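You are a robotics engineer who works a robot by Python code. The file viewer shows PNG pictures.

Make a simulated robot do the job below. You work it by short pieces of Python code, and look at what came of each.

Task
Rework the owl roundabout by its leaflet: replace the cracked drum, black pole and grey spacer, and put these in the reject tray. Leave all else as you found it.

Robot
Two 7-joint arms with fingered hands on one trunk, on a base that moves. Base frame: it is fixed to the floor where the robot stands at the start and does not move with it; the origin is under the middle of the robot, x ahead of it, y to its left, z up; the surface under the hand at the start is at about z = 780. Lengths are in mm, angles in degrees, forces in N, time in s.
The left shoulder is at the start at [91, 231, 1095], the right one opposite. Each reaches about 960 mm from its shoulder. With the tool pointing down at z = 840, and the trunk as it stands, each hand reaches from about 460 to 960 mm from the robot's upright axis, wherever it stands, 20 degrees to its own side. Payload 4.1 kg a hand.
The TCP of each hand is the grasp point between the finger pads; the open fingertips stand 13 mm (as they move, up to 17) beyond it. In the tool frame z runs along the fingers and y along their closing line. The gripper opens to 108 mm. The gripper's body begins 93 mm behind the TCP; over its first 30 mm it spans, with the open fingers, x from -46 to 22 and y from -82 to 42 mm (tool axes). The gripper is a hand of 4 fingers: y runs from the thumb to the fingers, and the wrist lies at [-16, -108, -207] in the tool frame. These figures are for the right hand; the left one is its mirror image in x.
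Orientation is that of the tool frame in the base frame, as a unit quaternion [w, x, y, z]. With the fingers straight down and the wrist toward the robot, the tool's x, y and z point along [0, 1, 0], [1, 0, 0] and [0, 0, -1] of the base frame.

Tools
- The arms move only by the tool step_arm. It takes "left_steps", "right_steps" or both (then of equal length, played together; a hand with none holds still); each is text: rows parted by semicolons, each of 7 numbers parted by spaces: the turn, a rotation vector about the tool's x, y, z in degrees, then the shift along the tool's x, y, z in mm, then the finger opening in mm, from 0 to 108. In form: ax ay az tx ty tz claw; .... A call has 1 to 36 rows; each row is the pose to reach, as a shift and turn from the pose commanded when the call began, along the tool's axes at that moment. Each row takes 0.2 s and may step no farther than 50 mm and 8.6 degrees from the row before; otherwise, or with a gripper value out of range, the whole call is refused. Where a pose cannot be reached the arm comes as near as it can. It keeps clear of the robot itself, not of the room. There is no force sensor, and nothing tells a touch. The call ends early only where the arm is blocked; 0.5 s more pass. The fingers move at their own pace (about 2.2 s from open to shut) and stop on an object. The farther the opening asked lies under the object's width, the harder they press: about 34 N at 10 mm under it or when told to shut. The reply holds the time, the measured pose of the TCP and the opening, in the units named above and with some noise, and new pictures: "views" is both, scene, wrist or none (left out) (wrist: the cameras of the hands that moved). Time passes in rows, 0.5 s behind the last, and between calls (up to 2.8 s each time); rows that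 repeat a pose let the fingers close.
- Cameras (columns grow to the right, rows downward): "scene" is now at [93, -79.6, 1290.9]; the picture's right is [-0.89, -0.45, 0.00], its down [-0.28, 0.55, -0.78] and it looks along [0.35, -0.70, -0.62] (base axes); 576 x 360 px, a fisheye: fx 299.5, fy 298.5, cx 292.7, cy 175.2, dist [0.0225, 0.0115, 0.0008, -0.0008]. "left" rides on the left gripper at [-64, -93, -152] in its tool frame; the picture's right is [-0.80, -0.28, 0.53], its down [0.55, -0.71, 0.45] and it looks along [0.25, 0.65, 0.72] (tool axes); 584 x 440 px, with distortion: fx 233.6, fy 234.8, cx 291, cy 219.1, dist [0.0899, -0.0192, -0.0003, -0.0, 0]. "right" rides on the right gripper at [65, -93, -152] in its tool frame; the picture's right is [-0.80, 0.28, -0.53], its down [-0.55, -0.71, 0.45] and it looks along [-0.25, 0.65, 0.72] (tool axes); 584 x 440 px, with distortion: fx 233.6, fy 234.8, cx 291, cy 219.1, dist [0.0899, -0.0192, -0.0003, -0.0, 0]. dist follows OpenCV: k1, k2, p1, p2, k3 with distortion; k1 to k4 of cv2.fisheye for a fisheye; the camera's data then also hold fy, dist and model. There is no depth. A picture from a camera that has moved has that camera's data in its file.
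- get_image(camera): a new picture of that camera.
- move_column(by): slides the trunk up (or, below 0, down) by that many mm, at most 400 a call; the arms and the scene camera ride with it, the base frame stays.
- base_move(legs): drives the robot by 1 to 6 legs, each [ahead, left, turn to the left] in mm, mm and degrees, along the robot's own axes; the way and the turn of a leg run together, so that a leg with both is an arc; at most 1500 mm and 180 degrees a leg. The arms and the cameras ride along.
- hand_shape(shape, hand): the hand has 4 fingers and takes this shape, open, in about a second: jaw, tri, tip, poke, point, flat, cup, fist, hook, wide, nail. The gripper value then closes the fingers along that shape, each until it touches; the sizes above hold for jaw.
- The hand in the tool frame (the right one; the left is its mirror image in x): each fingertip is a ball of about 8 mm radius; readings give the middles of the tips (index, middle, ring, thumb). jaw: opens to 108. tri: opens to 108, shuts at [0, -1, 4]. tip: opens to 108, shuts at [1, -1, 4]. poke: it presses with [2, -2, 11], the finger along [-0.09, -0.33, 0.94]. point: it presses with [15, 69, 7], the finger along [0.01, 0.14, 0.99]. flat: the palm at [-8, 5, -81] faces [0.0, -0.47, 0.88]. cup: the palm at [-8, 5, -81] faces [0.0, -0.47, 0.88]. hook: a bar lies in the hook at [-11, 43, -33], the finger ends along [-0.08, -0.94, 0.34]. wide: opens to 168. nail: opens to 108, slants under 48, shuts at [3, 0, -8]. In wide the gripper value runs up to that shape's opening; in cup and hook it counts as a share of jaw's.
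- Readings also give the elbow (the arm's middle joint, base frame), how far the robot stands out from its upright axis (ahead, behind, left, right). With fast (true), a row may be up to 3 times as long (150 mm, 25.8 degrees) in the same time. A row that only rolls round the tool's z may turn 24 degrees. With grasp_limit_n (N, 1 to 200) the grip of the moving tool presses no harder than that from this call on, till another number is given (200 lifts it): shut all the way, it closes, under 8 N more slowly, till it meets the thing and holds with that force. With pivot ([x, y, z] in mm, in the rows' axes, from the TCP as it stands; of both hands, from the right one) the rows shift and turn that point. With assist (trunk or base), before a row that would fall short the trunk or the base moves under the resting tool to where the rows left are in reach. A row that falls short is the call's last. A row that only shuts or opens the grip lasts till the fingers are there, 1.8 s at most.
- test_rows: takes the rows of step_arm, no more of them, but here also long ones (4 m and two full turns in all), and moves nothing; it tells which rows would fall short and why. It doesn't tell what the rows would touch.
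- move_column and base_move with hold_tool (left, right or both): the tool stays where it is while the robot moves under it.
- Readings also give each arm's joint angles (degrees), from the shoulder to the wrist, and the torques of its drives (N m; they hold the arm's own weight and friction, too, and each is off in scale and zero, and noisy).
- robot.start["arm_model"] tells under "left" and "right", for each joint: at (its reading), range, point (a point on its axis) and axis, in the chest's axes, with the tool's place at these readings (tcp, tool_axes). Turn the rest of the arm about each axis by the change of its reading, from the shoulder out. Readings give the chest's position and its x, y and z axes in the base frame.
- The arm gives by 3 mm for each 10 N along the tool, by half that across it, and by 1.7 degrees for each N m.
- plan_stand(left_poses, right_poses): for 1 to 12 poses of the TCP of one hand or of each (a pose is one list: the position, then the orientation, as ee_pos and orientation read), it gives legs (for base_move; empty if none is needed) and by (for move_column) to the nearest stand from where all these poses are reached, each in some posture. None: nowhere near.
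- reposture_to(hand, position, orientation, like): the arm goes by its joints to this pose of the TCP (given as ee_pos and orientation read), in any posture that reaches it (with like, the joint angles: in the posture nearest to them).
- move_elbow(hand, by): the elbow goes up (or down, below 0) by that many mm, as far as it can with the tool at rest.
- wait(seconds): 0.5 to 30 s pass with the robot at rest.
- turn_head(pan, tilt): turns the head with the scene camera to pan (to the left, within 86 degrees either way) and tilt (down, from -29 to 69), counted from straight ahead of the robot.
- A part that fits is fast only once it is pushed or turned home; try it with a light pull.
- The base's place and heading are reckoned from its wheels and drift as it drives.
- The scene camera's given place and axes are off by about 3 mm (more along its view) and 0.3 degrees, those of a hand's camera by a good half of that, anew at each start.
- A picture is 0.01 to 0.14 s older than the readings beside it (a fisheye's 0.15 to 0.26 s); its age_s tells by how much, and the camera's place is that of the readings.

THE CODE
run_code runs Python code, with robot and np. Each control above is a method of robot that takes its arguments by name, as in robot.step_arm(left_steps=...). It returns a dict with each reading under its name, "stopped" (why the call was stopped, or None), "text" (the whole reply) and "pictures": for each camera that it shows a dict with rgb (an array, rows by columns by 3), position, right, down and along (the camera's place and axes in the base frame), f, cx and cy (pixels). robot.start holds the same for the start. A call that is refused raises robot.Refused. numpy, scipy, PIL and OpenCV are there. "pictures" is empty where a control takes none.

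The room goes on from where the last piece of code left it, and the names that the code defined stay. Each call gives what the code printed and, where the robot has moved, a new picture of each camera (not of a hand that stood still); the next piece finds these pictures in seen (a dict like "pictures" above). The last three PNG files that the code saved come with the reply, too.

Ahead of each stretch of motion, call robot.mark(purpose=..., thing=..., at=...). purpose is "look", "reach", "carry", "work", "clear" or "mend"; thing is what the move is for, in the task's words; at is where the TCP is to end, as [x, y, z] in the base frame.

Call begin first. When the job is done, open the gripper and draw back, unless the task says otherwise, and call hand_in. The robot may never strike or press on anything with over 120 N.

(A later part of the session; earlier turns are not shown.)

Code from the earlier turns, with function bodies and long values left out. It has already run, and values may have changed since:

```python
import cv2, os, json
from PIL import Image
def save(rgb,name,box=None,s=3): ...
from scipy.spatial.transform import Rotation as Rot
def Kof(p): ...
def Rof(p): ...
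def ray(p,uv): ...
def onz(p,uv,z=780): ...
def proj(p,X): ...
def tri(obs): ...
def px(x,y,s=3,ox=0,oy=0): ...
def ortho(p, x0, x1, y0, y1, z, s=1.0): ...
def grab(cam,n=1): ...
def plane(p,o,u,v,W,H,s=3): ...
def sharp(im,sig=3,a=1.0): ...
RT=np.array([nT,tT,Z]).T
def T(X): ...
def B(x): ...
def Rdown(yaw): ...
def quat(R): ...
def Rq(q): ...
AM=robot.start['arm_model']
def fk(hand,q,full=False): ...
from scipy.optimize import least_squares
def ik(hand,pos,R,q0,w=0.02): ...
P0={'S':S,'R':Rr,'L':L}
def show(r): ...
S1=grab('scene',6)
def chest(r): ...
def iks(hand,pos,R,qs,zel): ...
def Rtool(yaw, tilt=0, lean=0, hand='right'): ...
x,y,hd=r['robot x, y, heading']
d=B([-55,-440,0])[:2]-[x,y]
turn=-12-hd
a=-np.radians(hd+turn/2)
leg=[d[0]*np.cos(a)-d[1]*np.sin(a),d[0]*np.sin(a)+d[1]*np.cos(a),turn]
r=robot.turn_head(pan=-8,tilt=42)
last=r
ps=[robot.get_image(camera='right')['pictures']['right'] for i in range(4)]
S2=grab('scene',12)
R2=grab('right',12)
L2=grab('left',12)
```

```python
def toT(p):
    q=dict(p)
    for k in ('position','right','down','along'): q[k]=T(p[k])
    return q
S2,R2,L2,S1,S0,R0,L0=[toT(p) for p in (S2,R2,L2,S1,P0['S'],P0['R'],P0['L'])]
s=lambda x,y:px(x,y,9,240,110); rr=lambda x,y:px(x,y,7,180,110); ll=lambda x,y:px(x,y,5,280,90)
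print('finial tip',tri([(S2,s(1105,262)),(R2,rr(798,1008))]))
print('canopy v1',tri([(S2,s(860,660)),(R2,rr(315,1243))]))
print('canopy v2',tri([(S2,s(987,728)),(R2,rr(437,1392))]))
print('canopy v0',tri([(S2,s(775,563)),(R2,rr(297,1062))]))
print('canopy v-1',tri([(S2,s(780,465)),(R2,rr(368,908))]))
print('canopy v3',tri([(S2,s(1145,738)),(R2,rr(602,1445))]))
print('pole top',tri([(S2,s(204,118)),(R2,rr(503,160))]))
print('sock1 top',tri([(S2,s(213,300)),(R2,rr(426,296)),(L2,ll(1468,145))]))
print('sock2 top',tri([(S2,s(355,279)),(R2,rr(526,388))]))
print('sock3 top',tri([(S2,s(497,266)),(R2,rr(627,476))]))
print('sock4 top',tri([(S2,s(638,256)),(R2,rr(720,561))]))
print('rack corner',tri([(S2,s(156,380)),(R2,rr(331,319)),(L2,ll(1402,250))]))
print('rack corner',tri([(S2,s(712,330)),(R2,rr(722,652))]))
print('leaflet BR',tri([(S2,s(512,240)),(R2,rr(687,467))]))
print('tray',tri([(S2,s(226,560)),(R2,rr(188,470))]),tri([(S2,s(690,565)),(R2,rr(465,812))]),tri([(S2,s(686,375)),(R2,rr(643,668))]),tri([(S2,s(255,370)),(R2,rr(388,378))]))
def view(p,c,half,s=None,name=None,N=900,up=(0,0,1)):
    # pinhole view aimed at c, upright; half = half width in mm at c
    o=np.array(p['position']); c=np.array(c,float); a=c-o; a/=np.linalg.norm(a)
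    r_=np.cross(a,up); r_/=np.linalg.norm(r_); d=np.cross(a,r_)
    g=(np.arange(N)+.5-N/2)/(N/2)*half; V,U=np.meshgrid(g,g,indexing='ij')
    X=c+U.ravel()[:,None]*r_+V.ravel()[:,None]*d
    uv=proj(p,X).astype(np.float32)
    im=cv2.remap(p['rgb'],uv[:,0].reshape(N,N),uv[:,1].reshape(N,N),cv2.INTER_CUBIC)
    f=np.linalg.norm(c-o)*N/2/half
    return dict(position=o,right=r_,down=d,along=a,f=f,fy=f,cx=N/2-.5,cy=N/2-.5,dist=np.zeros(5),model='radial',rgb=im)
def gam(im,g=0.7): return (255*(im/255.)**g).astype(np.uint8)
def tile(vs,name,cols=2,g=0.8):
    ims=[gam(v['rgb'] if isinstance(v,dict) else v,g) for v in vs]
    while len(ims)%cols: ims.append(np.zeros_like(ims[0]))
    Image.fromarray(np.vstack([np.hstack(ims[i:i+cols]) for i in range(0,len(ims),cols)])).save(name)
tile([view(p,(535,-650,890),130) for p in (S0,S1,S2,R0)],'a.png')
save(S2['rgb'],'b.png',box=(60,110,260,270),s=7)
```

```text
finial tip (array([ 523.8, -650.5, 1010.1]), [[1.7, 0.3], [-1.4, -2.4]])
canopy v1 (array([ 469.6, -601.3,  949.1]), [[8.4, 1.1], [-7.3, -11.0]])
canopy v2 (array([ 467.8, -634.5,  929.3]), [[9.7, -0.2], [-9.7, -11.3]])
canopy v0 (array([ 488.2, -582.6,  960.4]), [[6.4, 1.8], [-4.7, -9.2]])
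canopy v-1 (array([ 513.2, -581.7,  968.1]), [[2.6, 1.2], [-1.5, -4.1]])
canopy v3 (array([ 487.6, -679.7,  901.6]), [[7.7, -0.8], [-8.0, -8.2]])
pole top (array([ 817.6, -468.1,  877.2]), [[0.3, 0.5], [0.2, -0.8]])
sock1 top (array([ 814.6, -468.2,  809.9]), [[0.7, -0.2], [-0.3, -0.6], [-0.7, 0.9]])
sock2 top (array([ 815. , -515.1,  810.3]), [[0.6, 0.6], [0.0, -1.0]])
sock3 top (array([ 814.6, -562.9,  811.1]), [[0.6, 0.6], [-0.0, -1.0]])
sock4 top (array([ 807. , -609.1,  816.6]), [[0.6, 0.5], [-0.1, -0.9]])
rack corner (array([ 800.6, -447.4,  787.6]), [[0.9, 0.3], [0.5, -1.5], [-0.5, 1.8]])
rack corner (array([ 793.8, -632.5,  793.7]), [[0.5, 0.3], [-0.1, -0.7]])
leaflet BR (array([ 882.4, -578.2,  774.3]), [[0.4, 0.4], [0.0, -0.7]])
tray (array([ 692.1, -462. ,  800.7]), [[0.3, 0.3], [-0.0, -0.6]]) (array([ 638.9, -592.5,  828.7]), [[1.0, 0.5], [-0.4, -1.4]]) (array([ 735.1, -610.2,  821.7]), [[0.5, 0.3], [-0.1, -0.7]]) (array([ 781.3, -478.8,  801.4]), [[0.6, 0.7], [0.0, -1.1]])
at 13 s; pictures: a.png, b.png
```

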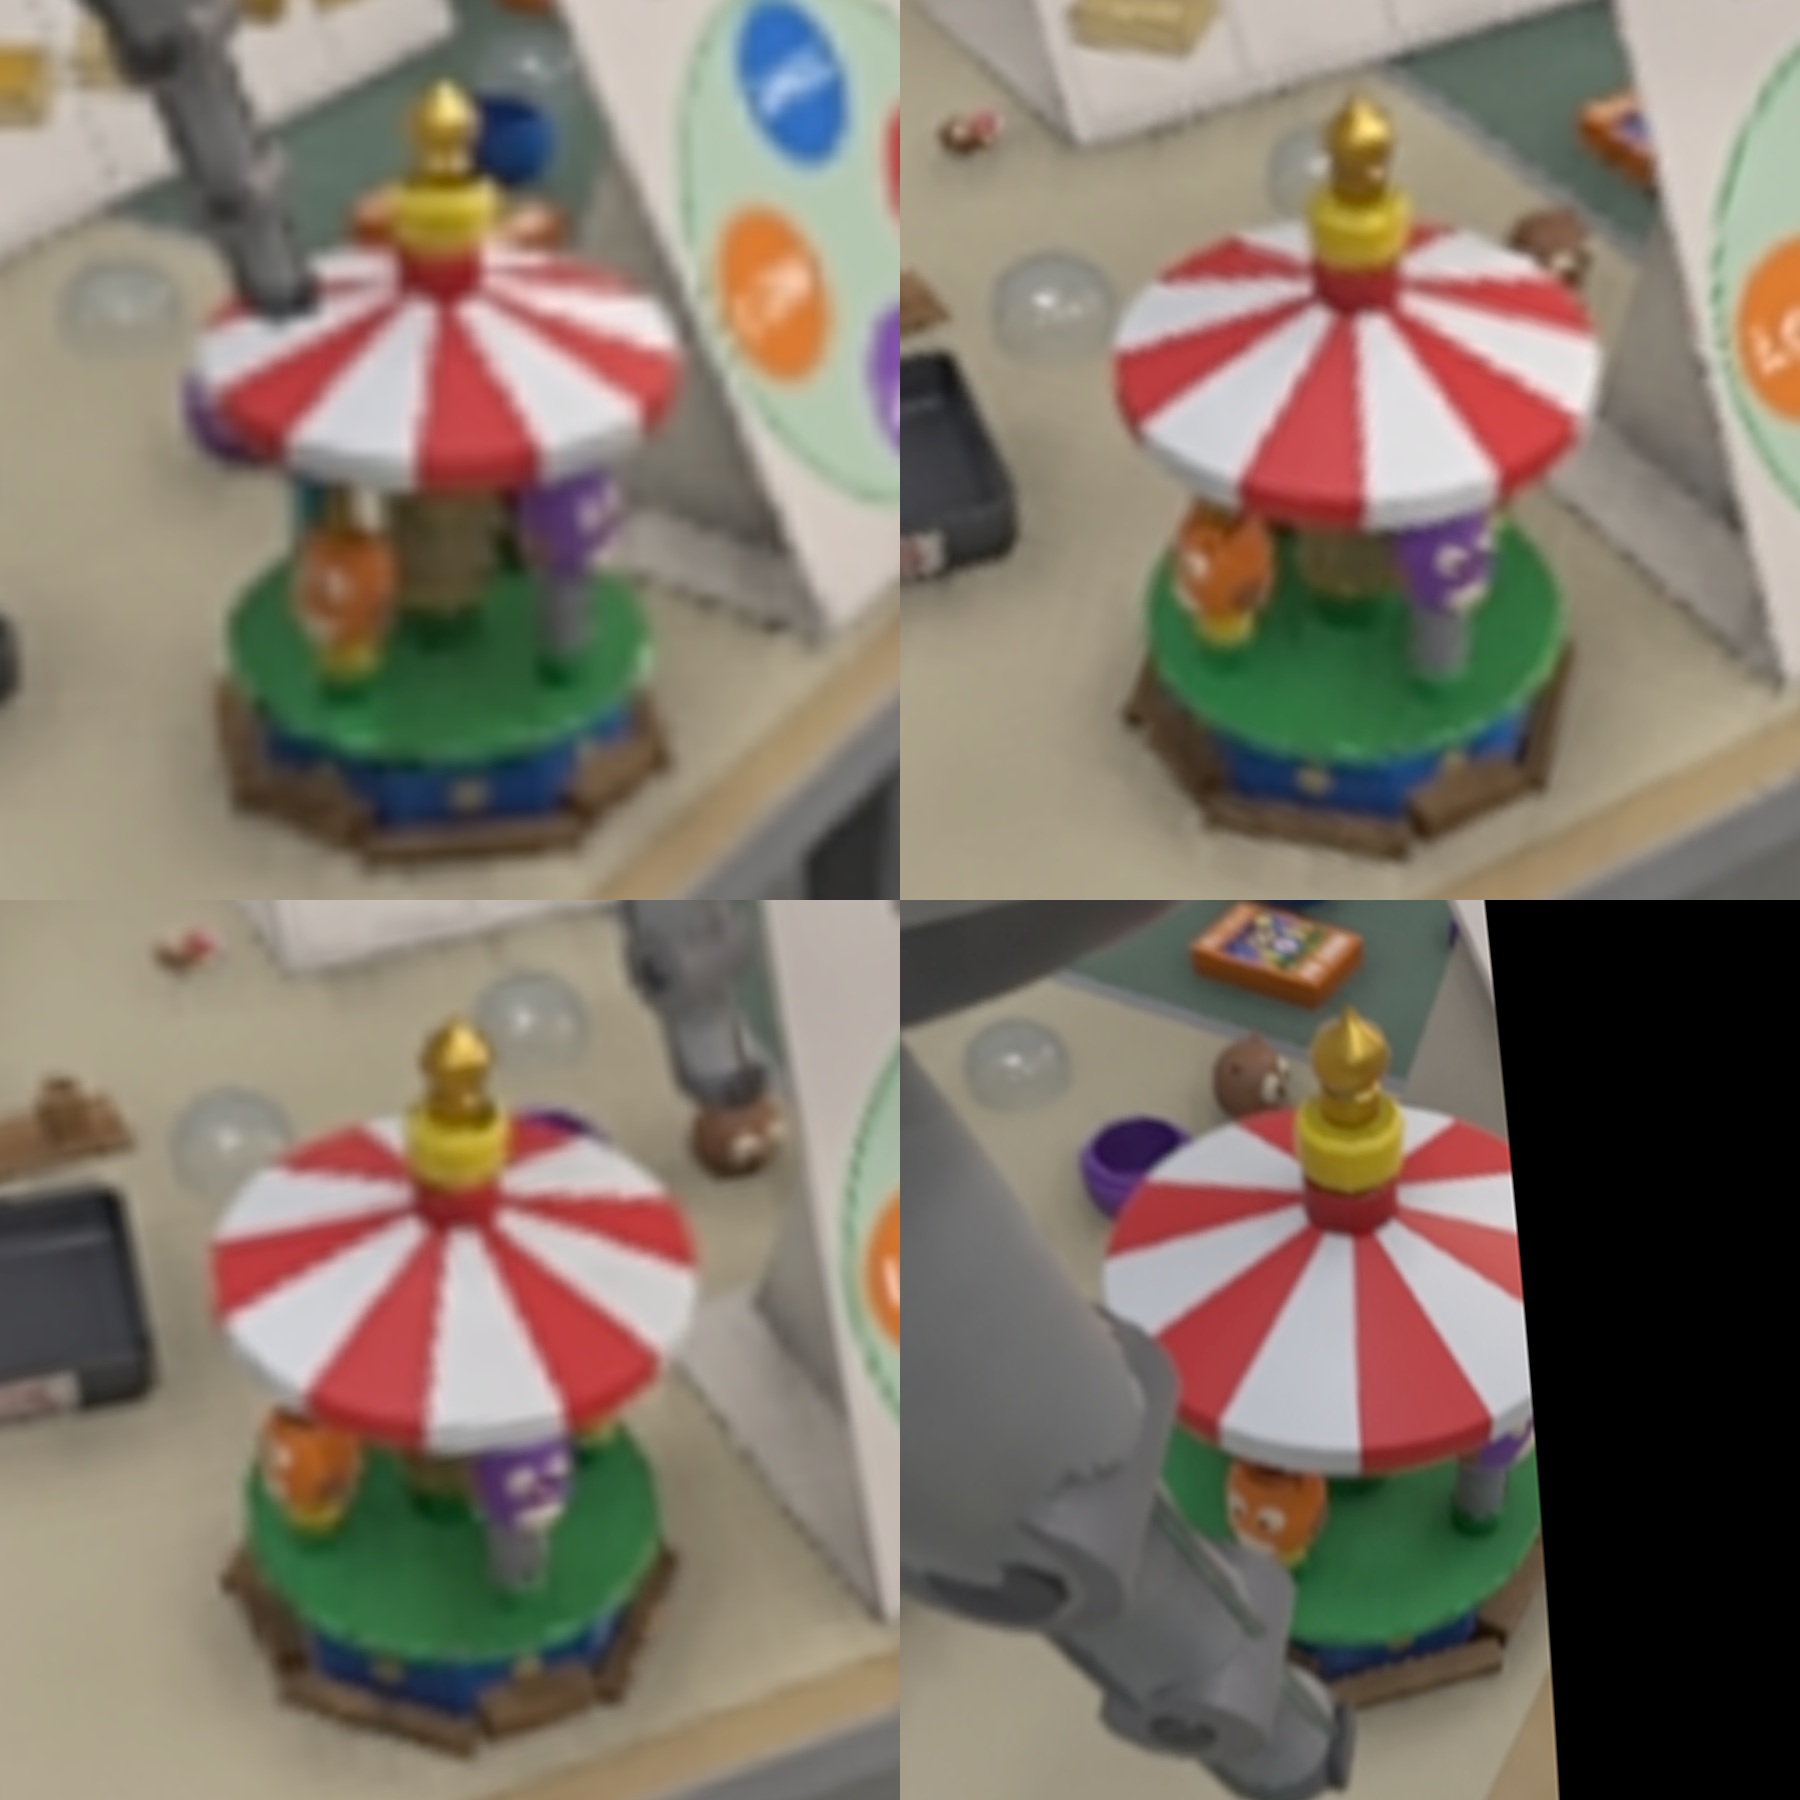

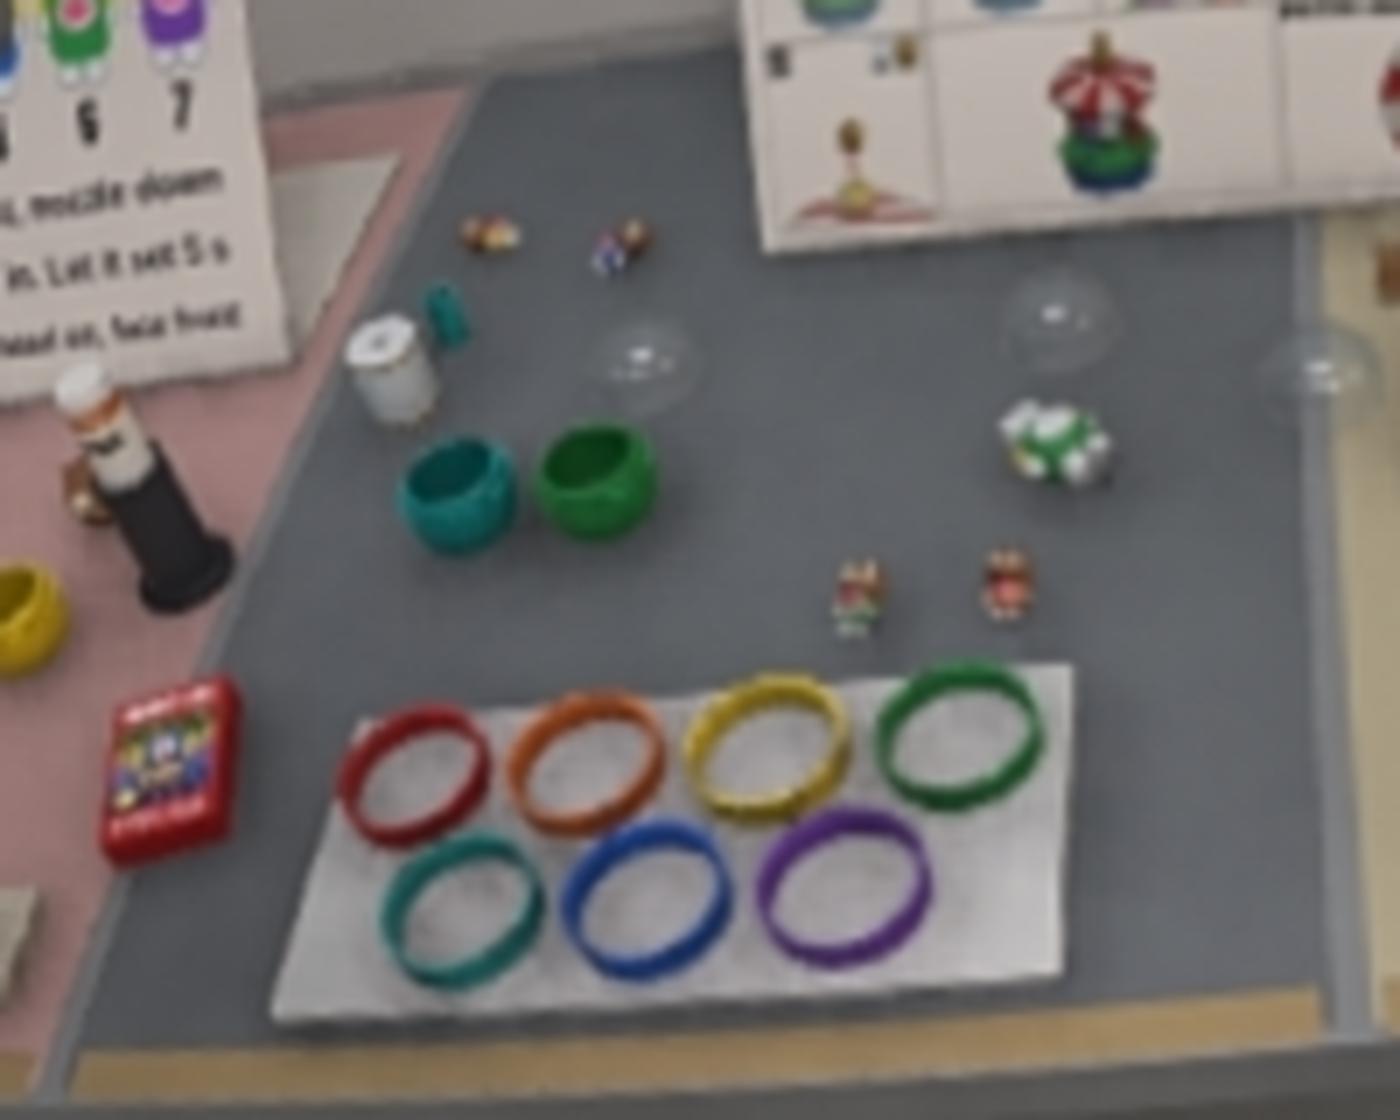

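```python
def chestT(r):
    c,A=chest(r); U,_,Vt=np.linalg.svd(A); return T(c),RT.T@(U@Vt)
cp,cR=chestT(last); print(cp,np.round(cR,4).tolist())
def ikT(hand,pos,R,qs,zel):
    q,e=iks(hand,cR.T@(np.array(pos,float)-cp),cR.T@R,qs,zel-cp[2]); return q,e
def fkT(hand,q):
    p,R,pts=fk(hand,q,1); return cp+cR@p,cR@R,cp+pts@cR.T
qR=np.array(last['right_joint angles']); print(fkT('right',qR)[0])
for zel in (1100,1150,1200,1250,1300):
    q,e=ikT('right',(500,-650,1095),Rtool(40),[60,60,-30,130,70,-90,40],zel); print(zel,q,e,fkT('right',q)[2][3])
q1,e=ikT('right',(500,-650,1095),Rtool(40),[60,60,-30,130,70,-90,40],1180)
for u in np.linspace(0,1,11):
    p,R,pts=fkT('right',qR+(q1-qR)*u); print(round(u,1),p,np.round(R[:,2],2).tolist(),pts[3])
qL=np.array(last['left_joint angles'])
print('left')
for nm,p,o in (('drum pick',(796,-4,812),(-40,-50)),('drum pick',(796,-4,812),(0,-50)),('drum pick',(796,-4,812),(0,30)),('drum pick',(796,-4,812),(30,30)),('drum put',(530,-650,865),(-40,-50)),('teal pick',(846,-12,802),(-30,-25)),('teal pick',(846,-12,802),(20,-25)),('teal put',(486,-655,855),(-75,-25)),('pole',(815,-468,865),(0,0))):
    for q0 in ([70,50,-50,90,-100,80,-120],[70,50,-50,90,80,-80,60]):
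      for zel in (1000,1150):
        q,e=ikT('left',p,Rtool(*o,hand='left'),q0,zel); print(nm,o,q,round(e,1),fkT('left',q)[2][3])
```

```text
[ -47.7 -439.7 1115.4] [[1.0, 0.0012, 0.0034], [-0.0012, 1.0, 0.0004], [-0.0034, -0.0004, 1.0]]
[ 450.  -629.5 1082.4]
1100 [ 58.8  64.3 -19.6 128.5  86.9 -90.9  31.1] 4.1078953957836873e-13 [ 282.  -968.6 1099.1]
1150 [ 64.6  72.8 -30.4 128.8  90.3 -80.2  31.4] 3.37740146849478e-12 [ 256.7 -988.6 1149.2]
1200 [ 74.1  79.8 -44.5 129.3  93.2 -70.2  31.1] 9.096912065186024e-12 [ 233.4 -996.8 1199.3]
1250 [ 89.   84.8 -64.  129.7  95.9 -60.6  30.4] 1.8198937915492228e-12 [ 212.2 -995.1 1249.3]
1300 [109.2  86.7 -88.9 129.9  98.5 -51.2  29.1] 4.812689249840948e-13 [ 193.3 -983.9 1299.4]
0.0 [ 450.  -629.5 1082.4] [0.0, -0.01, -1.0] [ 182.3 -961.7 1303.3]
0.1 [ 457.2 -691.6 1109.4] [0.05, -0.08, -1.0] [ 137.9 -976.4 1318.6]
0.2 [ 456.  -748.7 1131.8] [0.09, -0.11, -0.99] [  96.8 -993.2 1316. ]
0.3 [ 450.5 -795.4 1143.9] [0.1, -0.11, -0.99] [   65.2 -1011.   1298.1]
0.4 [ 446.3 -827.  1144.1] [0.11, -0.07, -0.99] [   47.8 -1027.8  1268.9]
0.5 [ 447.9 -840.2 1134.5] [0.11, -0.01, -0.99] [   47.4 -1041.4  1234.1]
0.6 [ 456.7 -832.8 1120.2] [0.09, 0.05, -0.99] [   64.8 -1049.5  1200.1]
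0.7 [ 470.8 -805.7 1106.6] [0.06, 0.1, -0.99] [   98.  -1050.1  1173.1]
0.8 [ 485.6 -762.  1097.5] [0.03, 0.11, -0.99] [  142.8 -1041.5  1158.6]
0.9 [ 496.4 -707.6 1094.1] [0.01, 0.08, -1.0] [  193.2 -1023.1  1160.1]
1.0 [ 500. -650. 1095.] [-0.0, -0.0, -1.0] [ 242.5 -994.8 1179.2]
left
drum pick (-40, -50) [  75.5   58.2  -92.2   62.6 -138.7   22.4 -172. ] 2.7 [ 340.1   37.  1121.7]
drum pick (-40, -50) [  82.2   56.5 -105.    62.4 -139.8   19.5 -161.6] 0.0 [ 352.5   20.3 1148.5]
drum pick (-40, -50) [ 50.8  54.  -62.3  74.2  17.9 -35.    7.9] 0.0 [296.1  53.5 998.6]
drum pick (-40, -50) [  83.8   56.4 -127.6   68.5   -8.6  -19.7   80.4] 0.0 [ 349.7   24.1 1148.5]
drum pick (0, -50) [  66.    39.7  -55.    48.1 -164.    65.9 -165.1] 0.2 [ 378.6  -46.4 1037.5]
drum pick (0, -50) [  91.8   32.  -137.9   39.2 -104.3   43.2 -142.4] 0.0 [ 417.2 -127.8 1148.3]
drum pick (0, -50) [ 61.3  38.1 -69.   55.3  15.1 -68.2  32.7] 0.0 [366.9 -48.7 998.4]
drum pick (0, -50) [  90.5   36.8 -139.2   62.9   52.6  -49.1   67. ] 0.0 [ 408.9  -94.7 1148.3]
drum pick (0, 30) [  51.9   54.1  -40.6   46.6  -90.    45.7 -172. ] 82.3 [ 302.2   55.  1015.5]
drum pick (0, 30) [  52.8   54.7  -43.4   46.5  -87.8   44.8 -172. ] 82.3 [ 303.    56.3 1020.8]
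drum pick (0, 30) [ 64.   39.2 -19.6  23.8  80.4 -60.  -12.1] 6.4 [ 374.5  -36.1 1040.8]
drum pick (0, 30) [ 69.4  41.6 -49.2  17.6 110.  -55.2 -16.6] 6.7 [ 382.7  -41.2 1066.2]
drum pick (30, 30) [  51.    49.4  -31.1   41.1 -107.5   42.6 -152.7] 0.0 [311.8  36.3 998.6]
drum pick (30, 30) [  76.4   58.5 -115.6   48.7  -23.5   13.6 -172. ] 0.7 [ 335.4   42.5 1117.1]
drum pick (30, 30) [ 50.3  52.4 -46.   65.   56.3 -41.8  63.4] 0.0 [300.9  48.5 998.6]
drum pick (30, 30) [  83.    58.1 -124.6   65.8   59.7   -3.8  111.6] 0.0 [ 343.    32.9 1148.5]
drum put (-40, -50) [  82.5   -5.4  -69.    76.  -164.   100.7 -151.7] 0.3 [ 381.3 -361.1 1050. ]
drum put (-40, -50) [ 100.4   -5.   -87.9   71.4 -139.3   89.9 -134.9] 0.0 [ 377.2 -390.9 1148.5]
drum put (-40, -50) [  75.3   -6.7  -82.7   82.4   14.2 -103.5   41.7] 0.0 [ 367.5 -355.   998.6]
drum put (-40, -50) [ 101.2   -3.8 -104.    88.3   44.3  -90.5   67.4] 0.0 [ 381.8 -382.2 1148.5]
teal pick (-30, -25) [  87.2   48.2 -123.9   48.1  -92.    11.7 -172. ] 69.0 [ 381.5  -27.5 1153.4]
teal pick (-30, -25) [  88.1   47.9 -126.1   48.4  -90.3   10.9 -172. ] 68.9 [ 382.5  -29.9 1157.3]
teal pick (-30, -25) [ 60.7  32.  -28.3  38.3  44.  -48.9 -31. ] 0.0 [378.1 -75.5 998.4]
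teal pick (-30, -25) [  87.2   37.1 -130.4   38.8  137.1  -17.5  -31.5] 0.5 [ 407.8  -90.2 1129.5]
teal pick (20, -25) [  75.7   27.7  -31.3    8.5 -164.    52.2 -163.5] 24.1 [ 414.8 -132.6 1081.6]
teal pick (20, -25) [  76.7   27.1  -31.1    5.9 -164.    51.  -164.1] 24.1 [ 416.5 -138.4 1087.1]
teal pick (20, -25) [  79.1   24.2 -118.    19.1   84.9  -48.1   42.1] 15.0 [ 414.4 -160.5 1054.3]
teal pick (20, -25) [  82.    24.9 -130.7   23.8   94.9  -45.3   45.4] 15.2 [ 416.8 -156.1 1070.5]
teal put (-75, -25) [  73.7   11.8  -62.2   92.  -137.4   69.8 -172. ] 0.5 [ 407.7 -237.1 1023.5]
teal put (-75, -25) [  93.2   15.6  -83.3   90.6 -126.4   53.5 -154.4] 0.0 [ 422.  -253.2 1148.3]
teal put (-75, -25) [ 70.9  11.8 -75.9 106.4  31.6 -72.7  27.2] 0.0 [ 399.9 -232.2  998.4]
teal put (-75, -25) [ 94.   16.8 -98.4 107.4  35.9 -53.9  52.5] 0.0 [ 423.  -244.3 1148.3]
pole (0, 0) [  80.2    4.3  -16.2   23.3 -164.    62.6 -155.7] 2.7 [ 411.7 -283.9 1073. ]
pole (0, 0) [  97.5    5.8 -147.    17.   -30.8   42.5 -154.1] 0.8 [ 412.8 -301.3 1132.7]
pole (0, 0) [ 76.6  -2.4 -29.3  31.1  16.8 -66.2  39.5] 1.1 [ 392.6 -323.9 1036.1]
pole (0, 0) [  96.7   11.  -111.8   44.4   87.2  -44.8   65. ] 0.0 [ 417.  -282.8 1148.4]
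at 13 s; pictures: none, as the robot has not moved
```

```python
cmd={}; LOG=[]; opening={'left':108,'right':108}
def meas(r,h): return T(r[h+'_ee_pos']),RT.T@Rq(np.array(r[h+'_orientation'])/np.linalg.norm(r[h+'_orientation']))
def mark(purpose,thing,at): robot.mark(purpose=purpose,thing=thing,at=[float(round(v,1)) for v in B(at)])
def repost(h,pos,R,like):
    r=robot.reposture_to(hand=h,position=[float(v) for v in B(pos)],orientation=[float(v) for v in quat(RT@R)],like=[float(v) for v in like])
    cmd[h]=(np.array(pos,float),R.copy()); return r
mark('reach','finial',(528,-650,990))
r=robot.hand_shape(shape='tri',hand='right'); print(r['right_fingertips'],r['right_opening'])
q1,e=ikT('right',(527,-650,1088),Rtool(40),[60,60,-30,130,70,-90,40],1170); print(q1,e)
r=repost('right',(527,-650,1088),Rtool(40),q1); show(r); last=r; print(r['text'])
R3=toT(grab('right',8)); S3=toT(grab('scene',8))
save(S3['rgb'],'a.png',box=(290,0,470,180),s=8)
tile([view(R3,(528,-650,970),60),view(R2,(528,-650,970),60),view(R0,(535,-650,970),60),view(S3,(528,-650,970),60)],'b.png')
```

```text
[[10.1, 60.8, 4.1], [-9.7, 61.8, 4.2], [-27.8, -8.8, -57.1], [-7.6, -60.9, 1.6]] 105.5
[ 69.7  74.2 -39.7 124.7  90.  -74.6  28.7] 2.4888720315196043e-13
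left T [ 600.8  -81.9 1125.4] y [0.99, 0.14, -0.0] z [-0.0, 0.003, -1.0] open 107.6 jaw q [88.6, 82.1, -62.4, 90.4, -97.3, 78.7, -141.9] elb [ 230.3  110.3 1246.3]
right T [ 527.5 -650.6 1089. ] y [0.766, 0.643, 0.0] z [0.0, 0.0, -1.0] open 105.5 tri q [69.0, 74.0, -38.4, 125.8, 89.5, -75.4, 29.5] elb [ 258.2 -987.7 1167.1]
t 19.2 stopped None base [-141.1, -416.4, -11.8] chest [-136.6, -419.1, 1118.0]
time: 19.2
left_ee_pos: [570.6, -205.0, 1125.4]
left_orientation: [-0.001, 0.731, 0.682, 0.001]
left_opening: 107.6
left_shape: jaw
left_fingertips: [[-9.3, 60.9, 4.2], [10.3, 61.8, 3.8], [28.2, 62.1, -0.6], [6.4, -60.8, 2.9]]
left_joint angles: [88.6, 82.1, -62.4, 90.4, -97.3, 78.7, -141.9]
left_joint torques: [18.09, 3.86, 8.71, -1.96, 0.3, -0.56, 0.18]
left_elbow: [248.2, 60.0, 1246.3]
right_ee_pos: [380.7, -746.1, 1089.0]
right_orientation: [0.0, 0.515, 0.857, 0.0]
right_opening: 105.5
right_shape: tri
right_fingertips: [[10.1, 60.8, 4.1], [-9.7, 61.8, 4.2], [-27.0, -7.7, -58.8], [-7.6, -60.9, 1.6]]
right_joint angles: [69.0, 74.0, -38.4, 125.8, 89.5, -75.4, 29.5]
right_joint torques: [16.8, 8.14, 8.97, -2.94, -1.27, 0.51, 0.04]
right_elbow: [47.2, -1019.8, 1167.1]
trunk travel left (down, up): [-624.0, 316.0]
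robot x, y, heading: [-141.1, -416.4, -11.8]
stands out: [732.0, 289.0, 623.0, 622.0]
chest position: [-136.6, -419.1, 1118.0]
chest axes: [[0.9779, -0.209, -0.0039], [0.209, 0.9779, -0.0002], [0.0039, -0.0006, 1.0]]
head pan, tilt: [-8.1, 42.0]
at 19 s; pictures: scene, right, a.png, b.png
```

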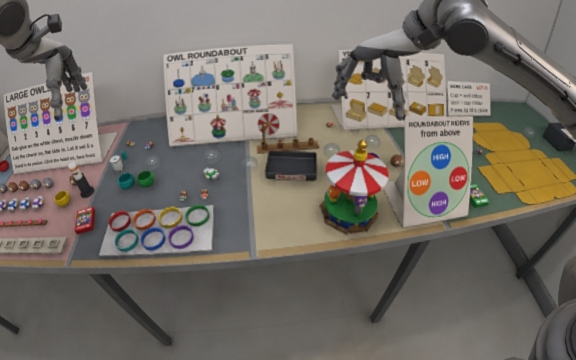

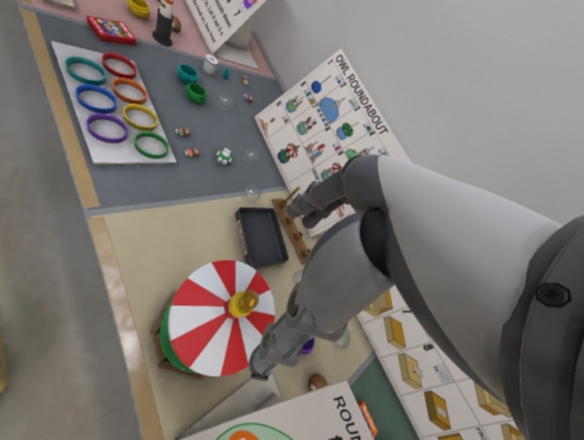

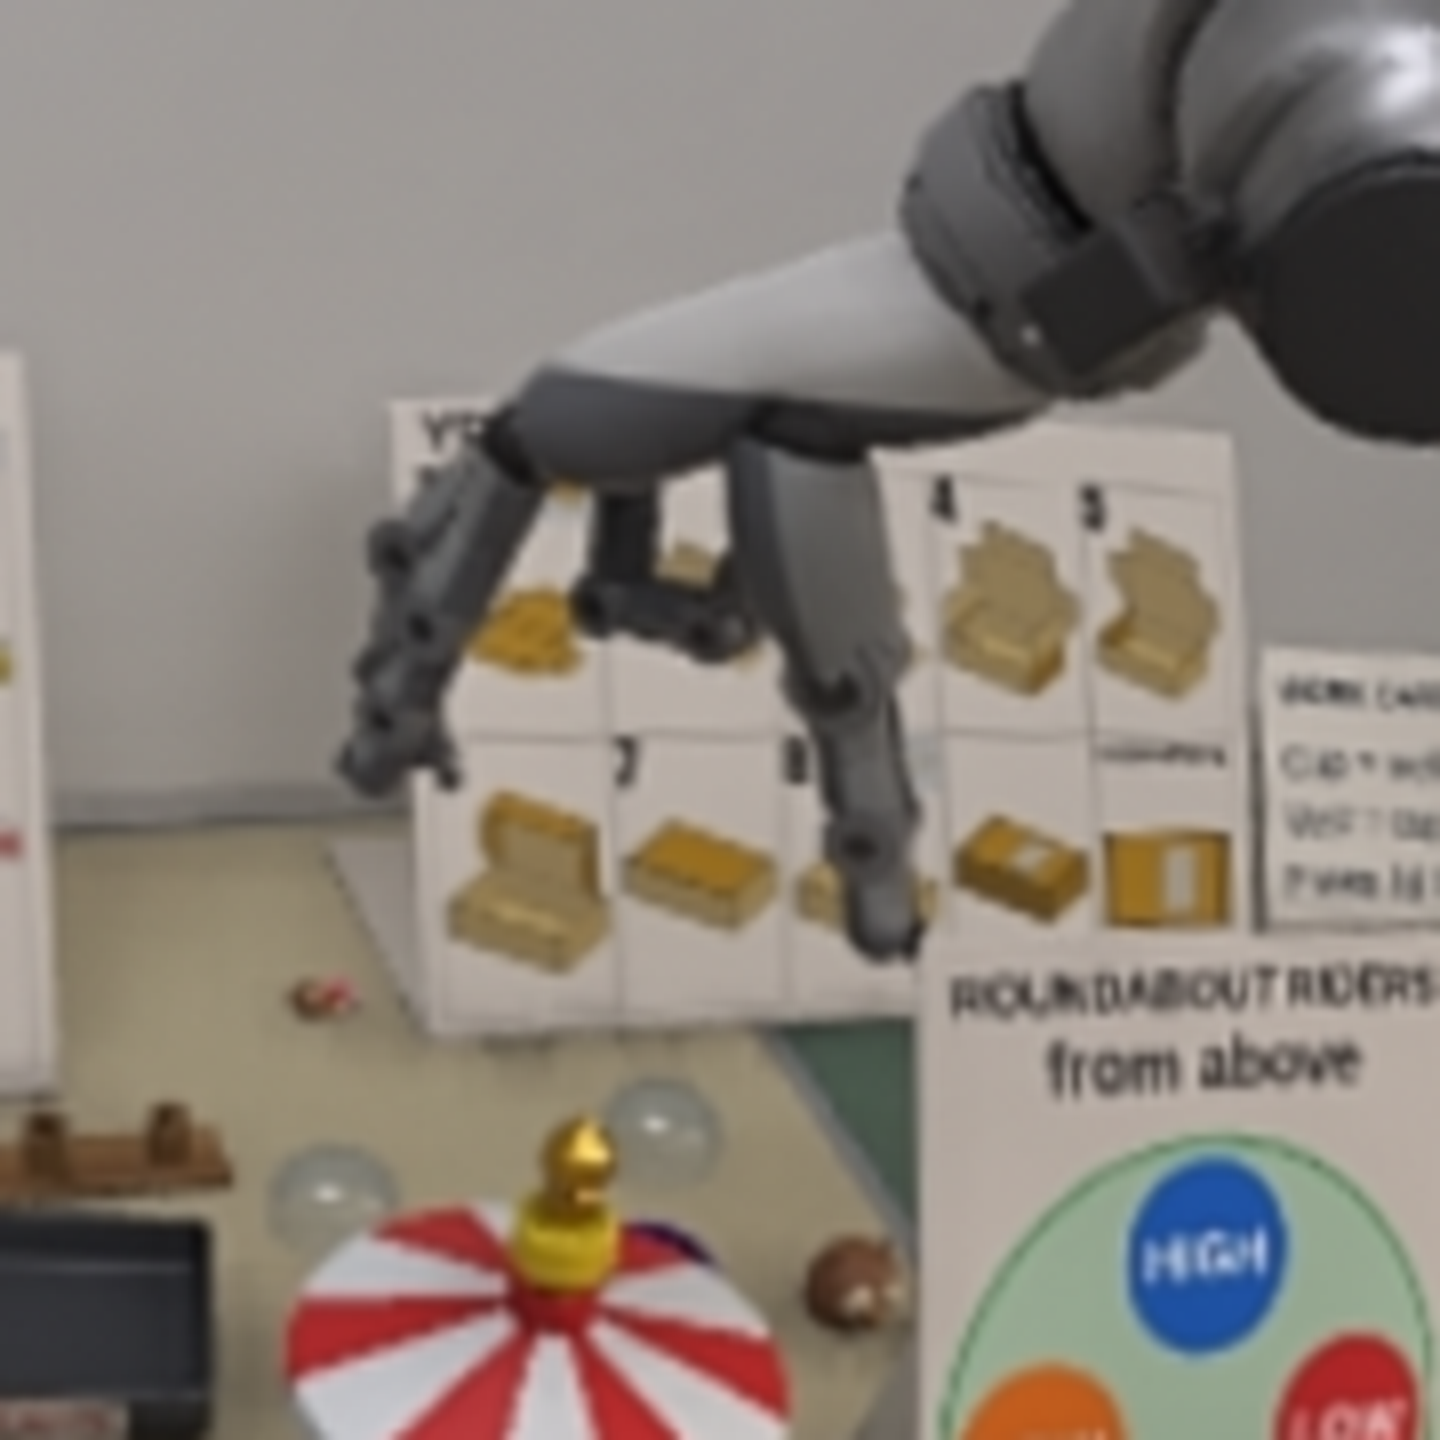

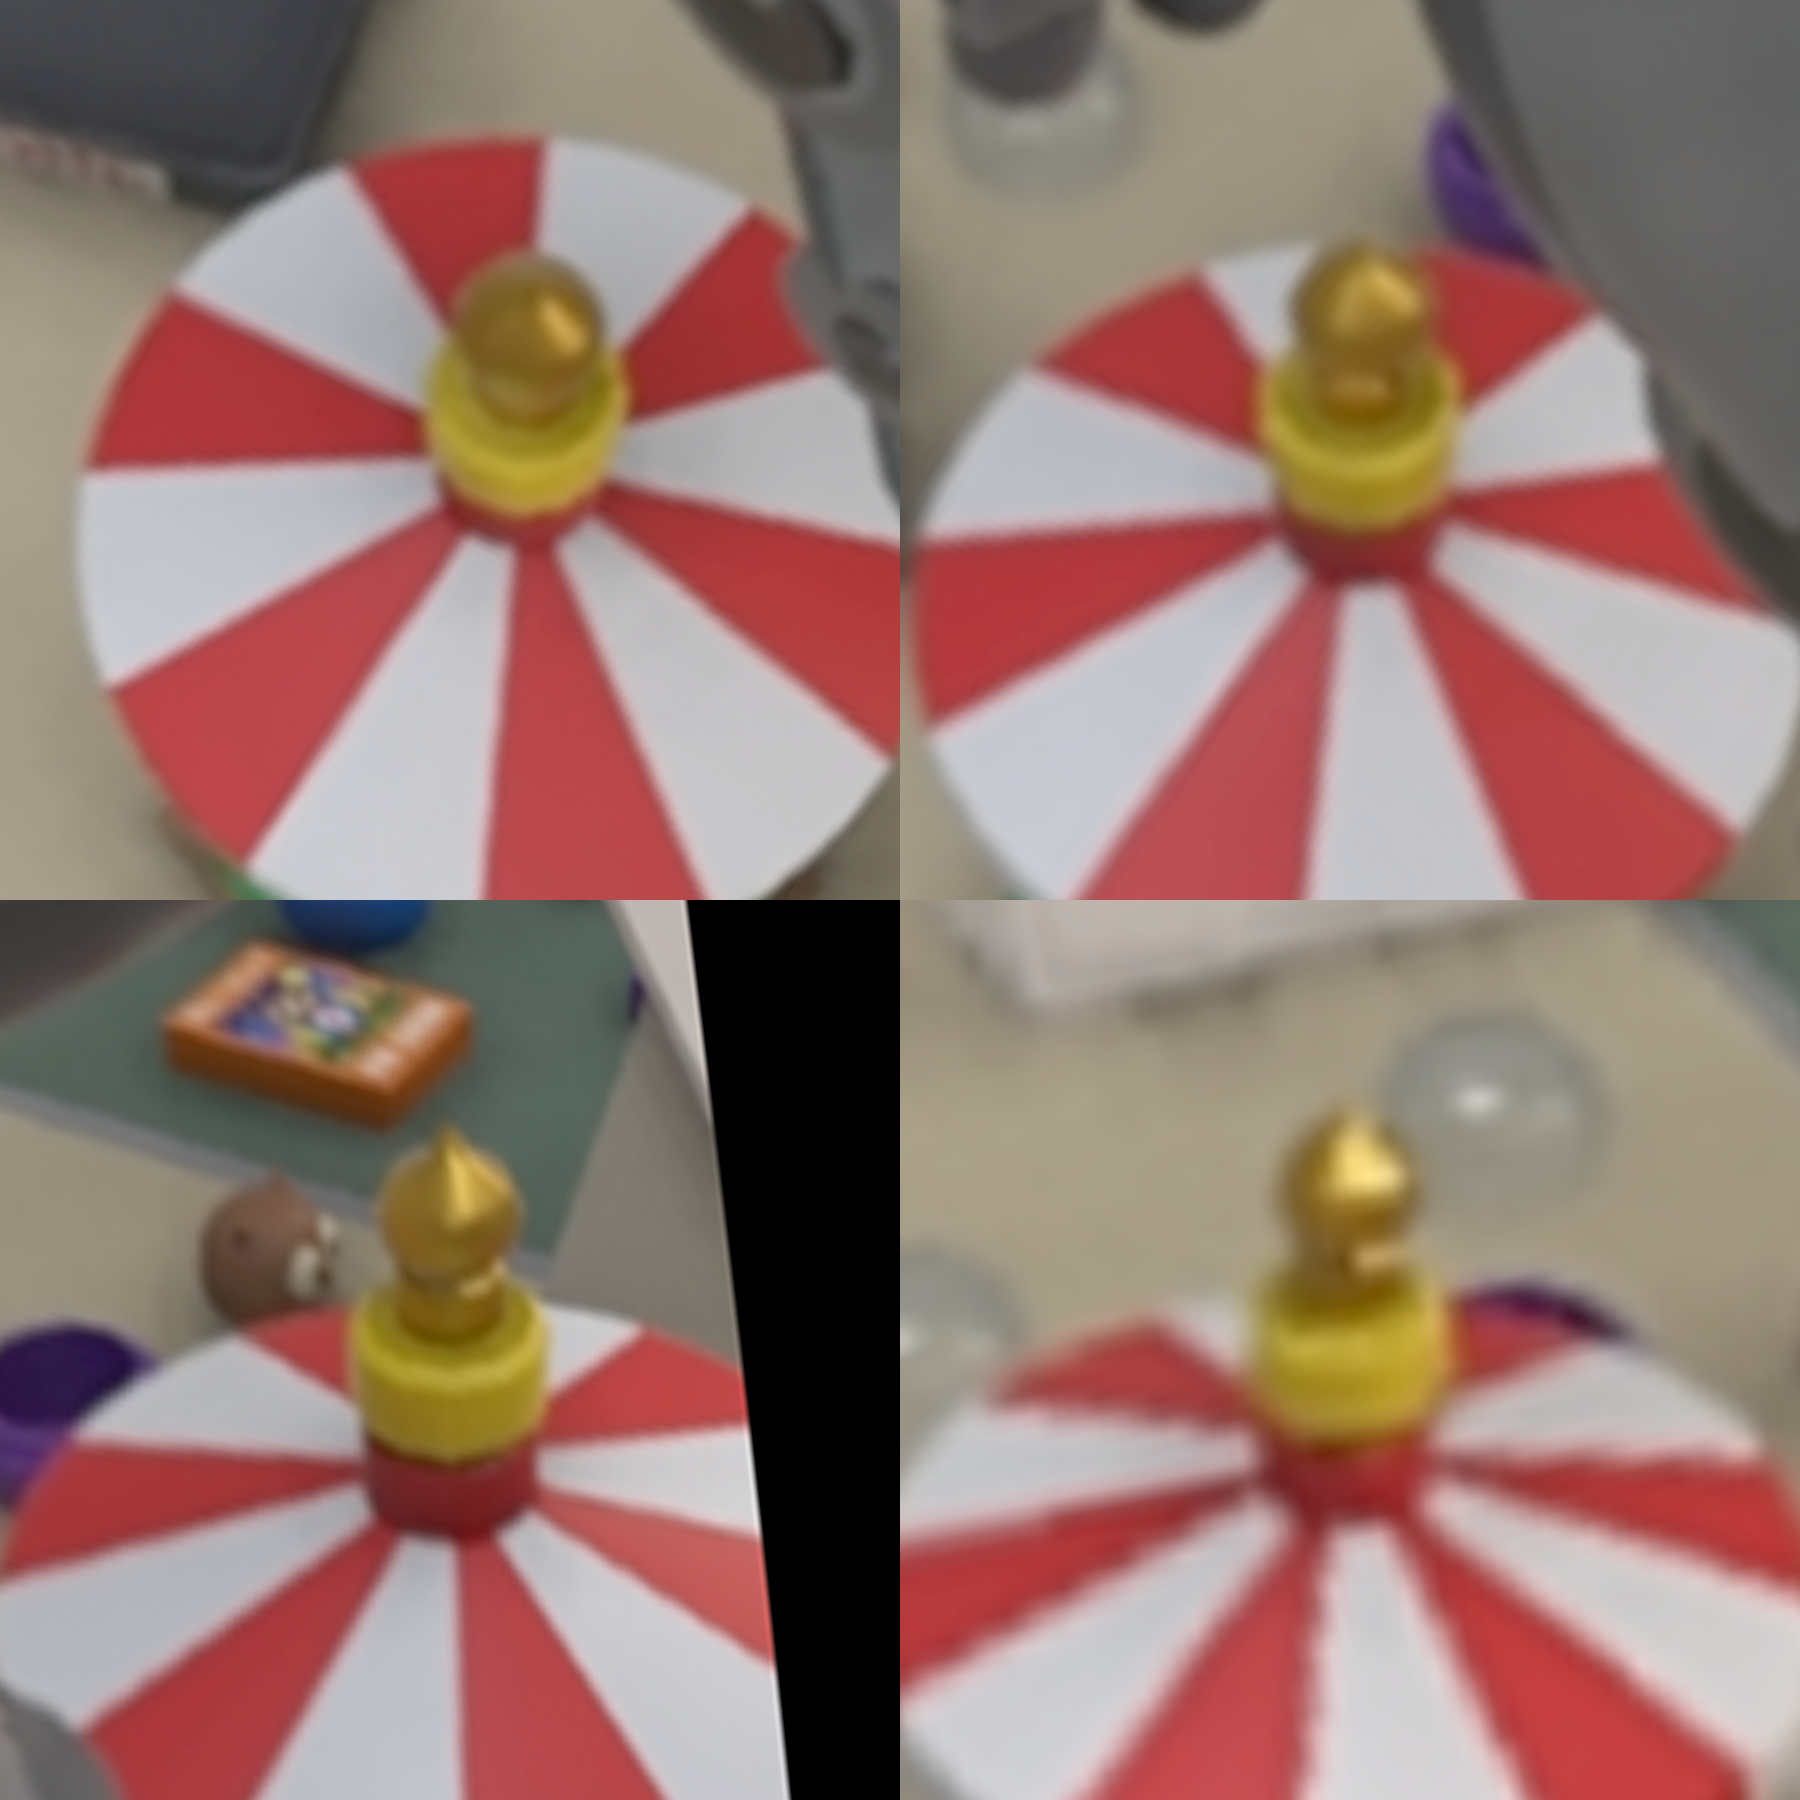

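```python
from scipy.ndimage import map_coordinates
def samp(im,uv): return np.stack([map_coordinates(im[:,:,c].astype(float),[uv[...,1],uv[...,0]],order=1,mode='nearest') for c in range(3)],-1)
v3=view(R3,(528,-650,970),60); v2=view(R2,(528,-650,970),60); vs=view(S3,(528,-650,970),60)
obs=[(v3,u) for u in [(347,168),(547,140),(753,207),(172,290),(85,472),(107,690),(243,865)]]+[(v2,u) for u in [(300,270),(130,365),(15,547),(30,730),(695,313),(837,833)]]
def f(x):
    o=[]
    for p,u in obs:
        a=np.radians(x[4]+30*np.arange(12)); X=np.c_[x[0]+x[3]*np.cos(a),x[1]+x[3]*np.sin(a),np.full(12,x[2])]
        d=proj(p,X)-u; o+=list(d[np.argmin((d**2).sum(1))])
    return np.array(o)
best=min((least_squares(f,[545,-658,912,68,ph]) for ph in (0,10,20)),key=lambda s:s.cost); print(best.x,best.fun)
print('ball',tri([(v3,(531,327)),(v2,(462,312))]),tri([(v3,(531,327)),(v2,(462,312)),(vs,(450,285))]))
print('sock',[tri([(R2,rr(*a)),(S3,s(*b))]) for a,b in (((426,296),(213,300)),)])
save(R3['rgb'],'a.png',box=(130,20,330,300),s=6)
```

```text
[ 545.  -658.6  905.3   70.9    0. ] [-6.4 -1.1  0.2 -2.7 -6.7 -5.  -0.2 -4.2 -2.1  0.2 -1.2 -5.9  3.4 -2.4  2.9  2.2 -3.1  8.5  8.7 -6.9  0.7  8.6 12.3  0.6 -1.2  0.7]
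ball (array([ 544.9, -659.1,  975.1]), [[-1.2, -2.1], [1.9, 1.4]]) (array([ 540.3, -657.4,  984.7]), [[-15.3, -3.9], [3.4, -15.0], [11.6, 12.7]])
sock [(array([ 822.8, -466.9,  803.5]), [[0.1, -0.6], [0.3, 0.4]])]
at 19 s; pictures: a.png
```

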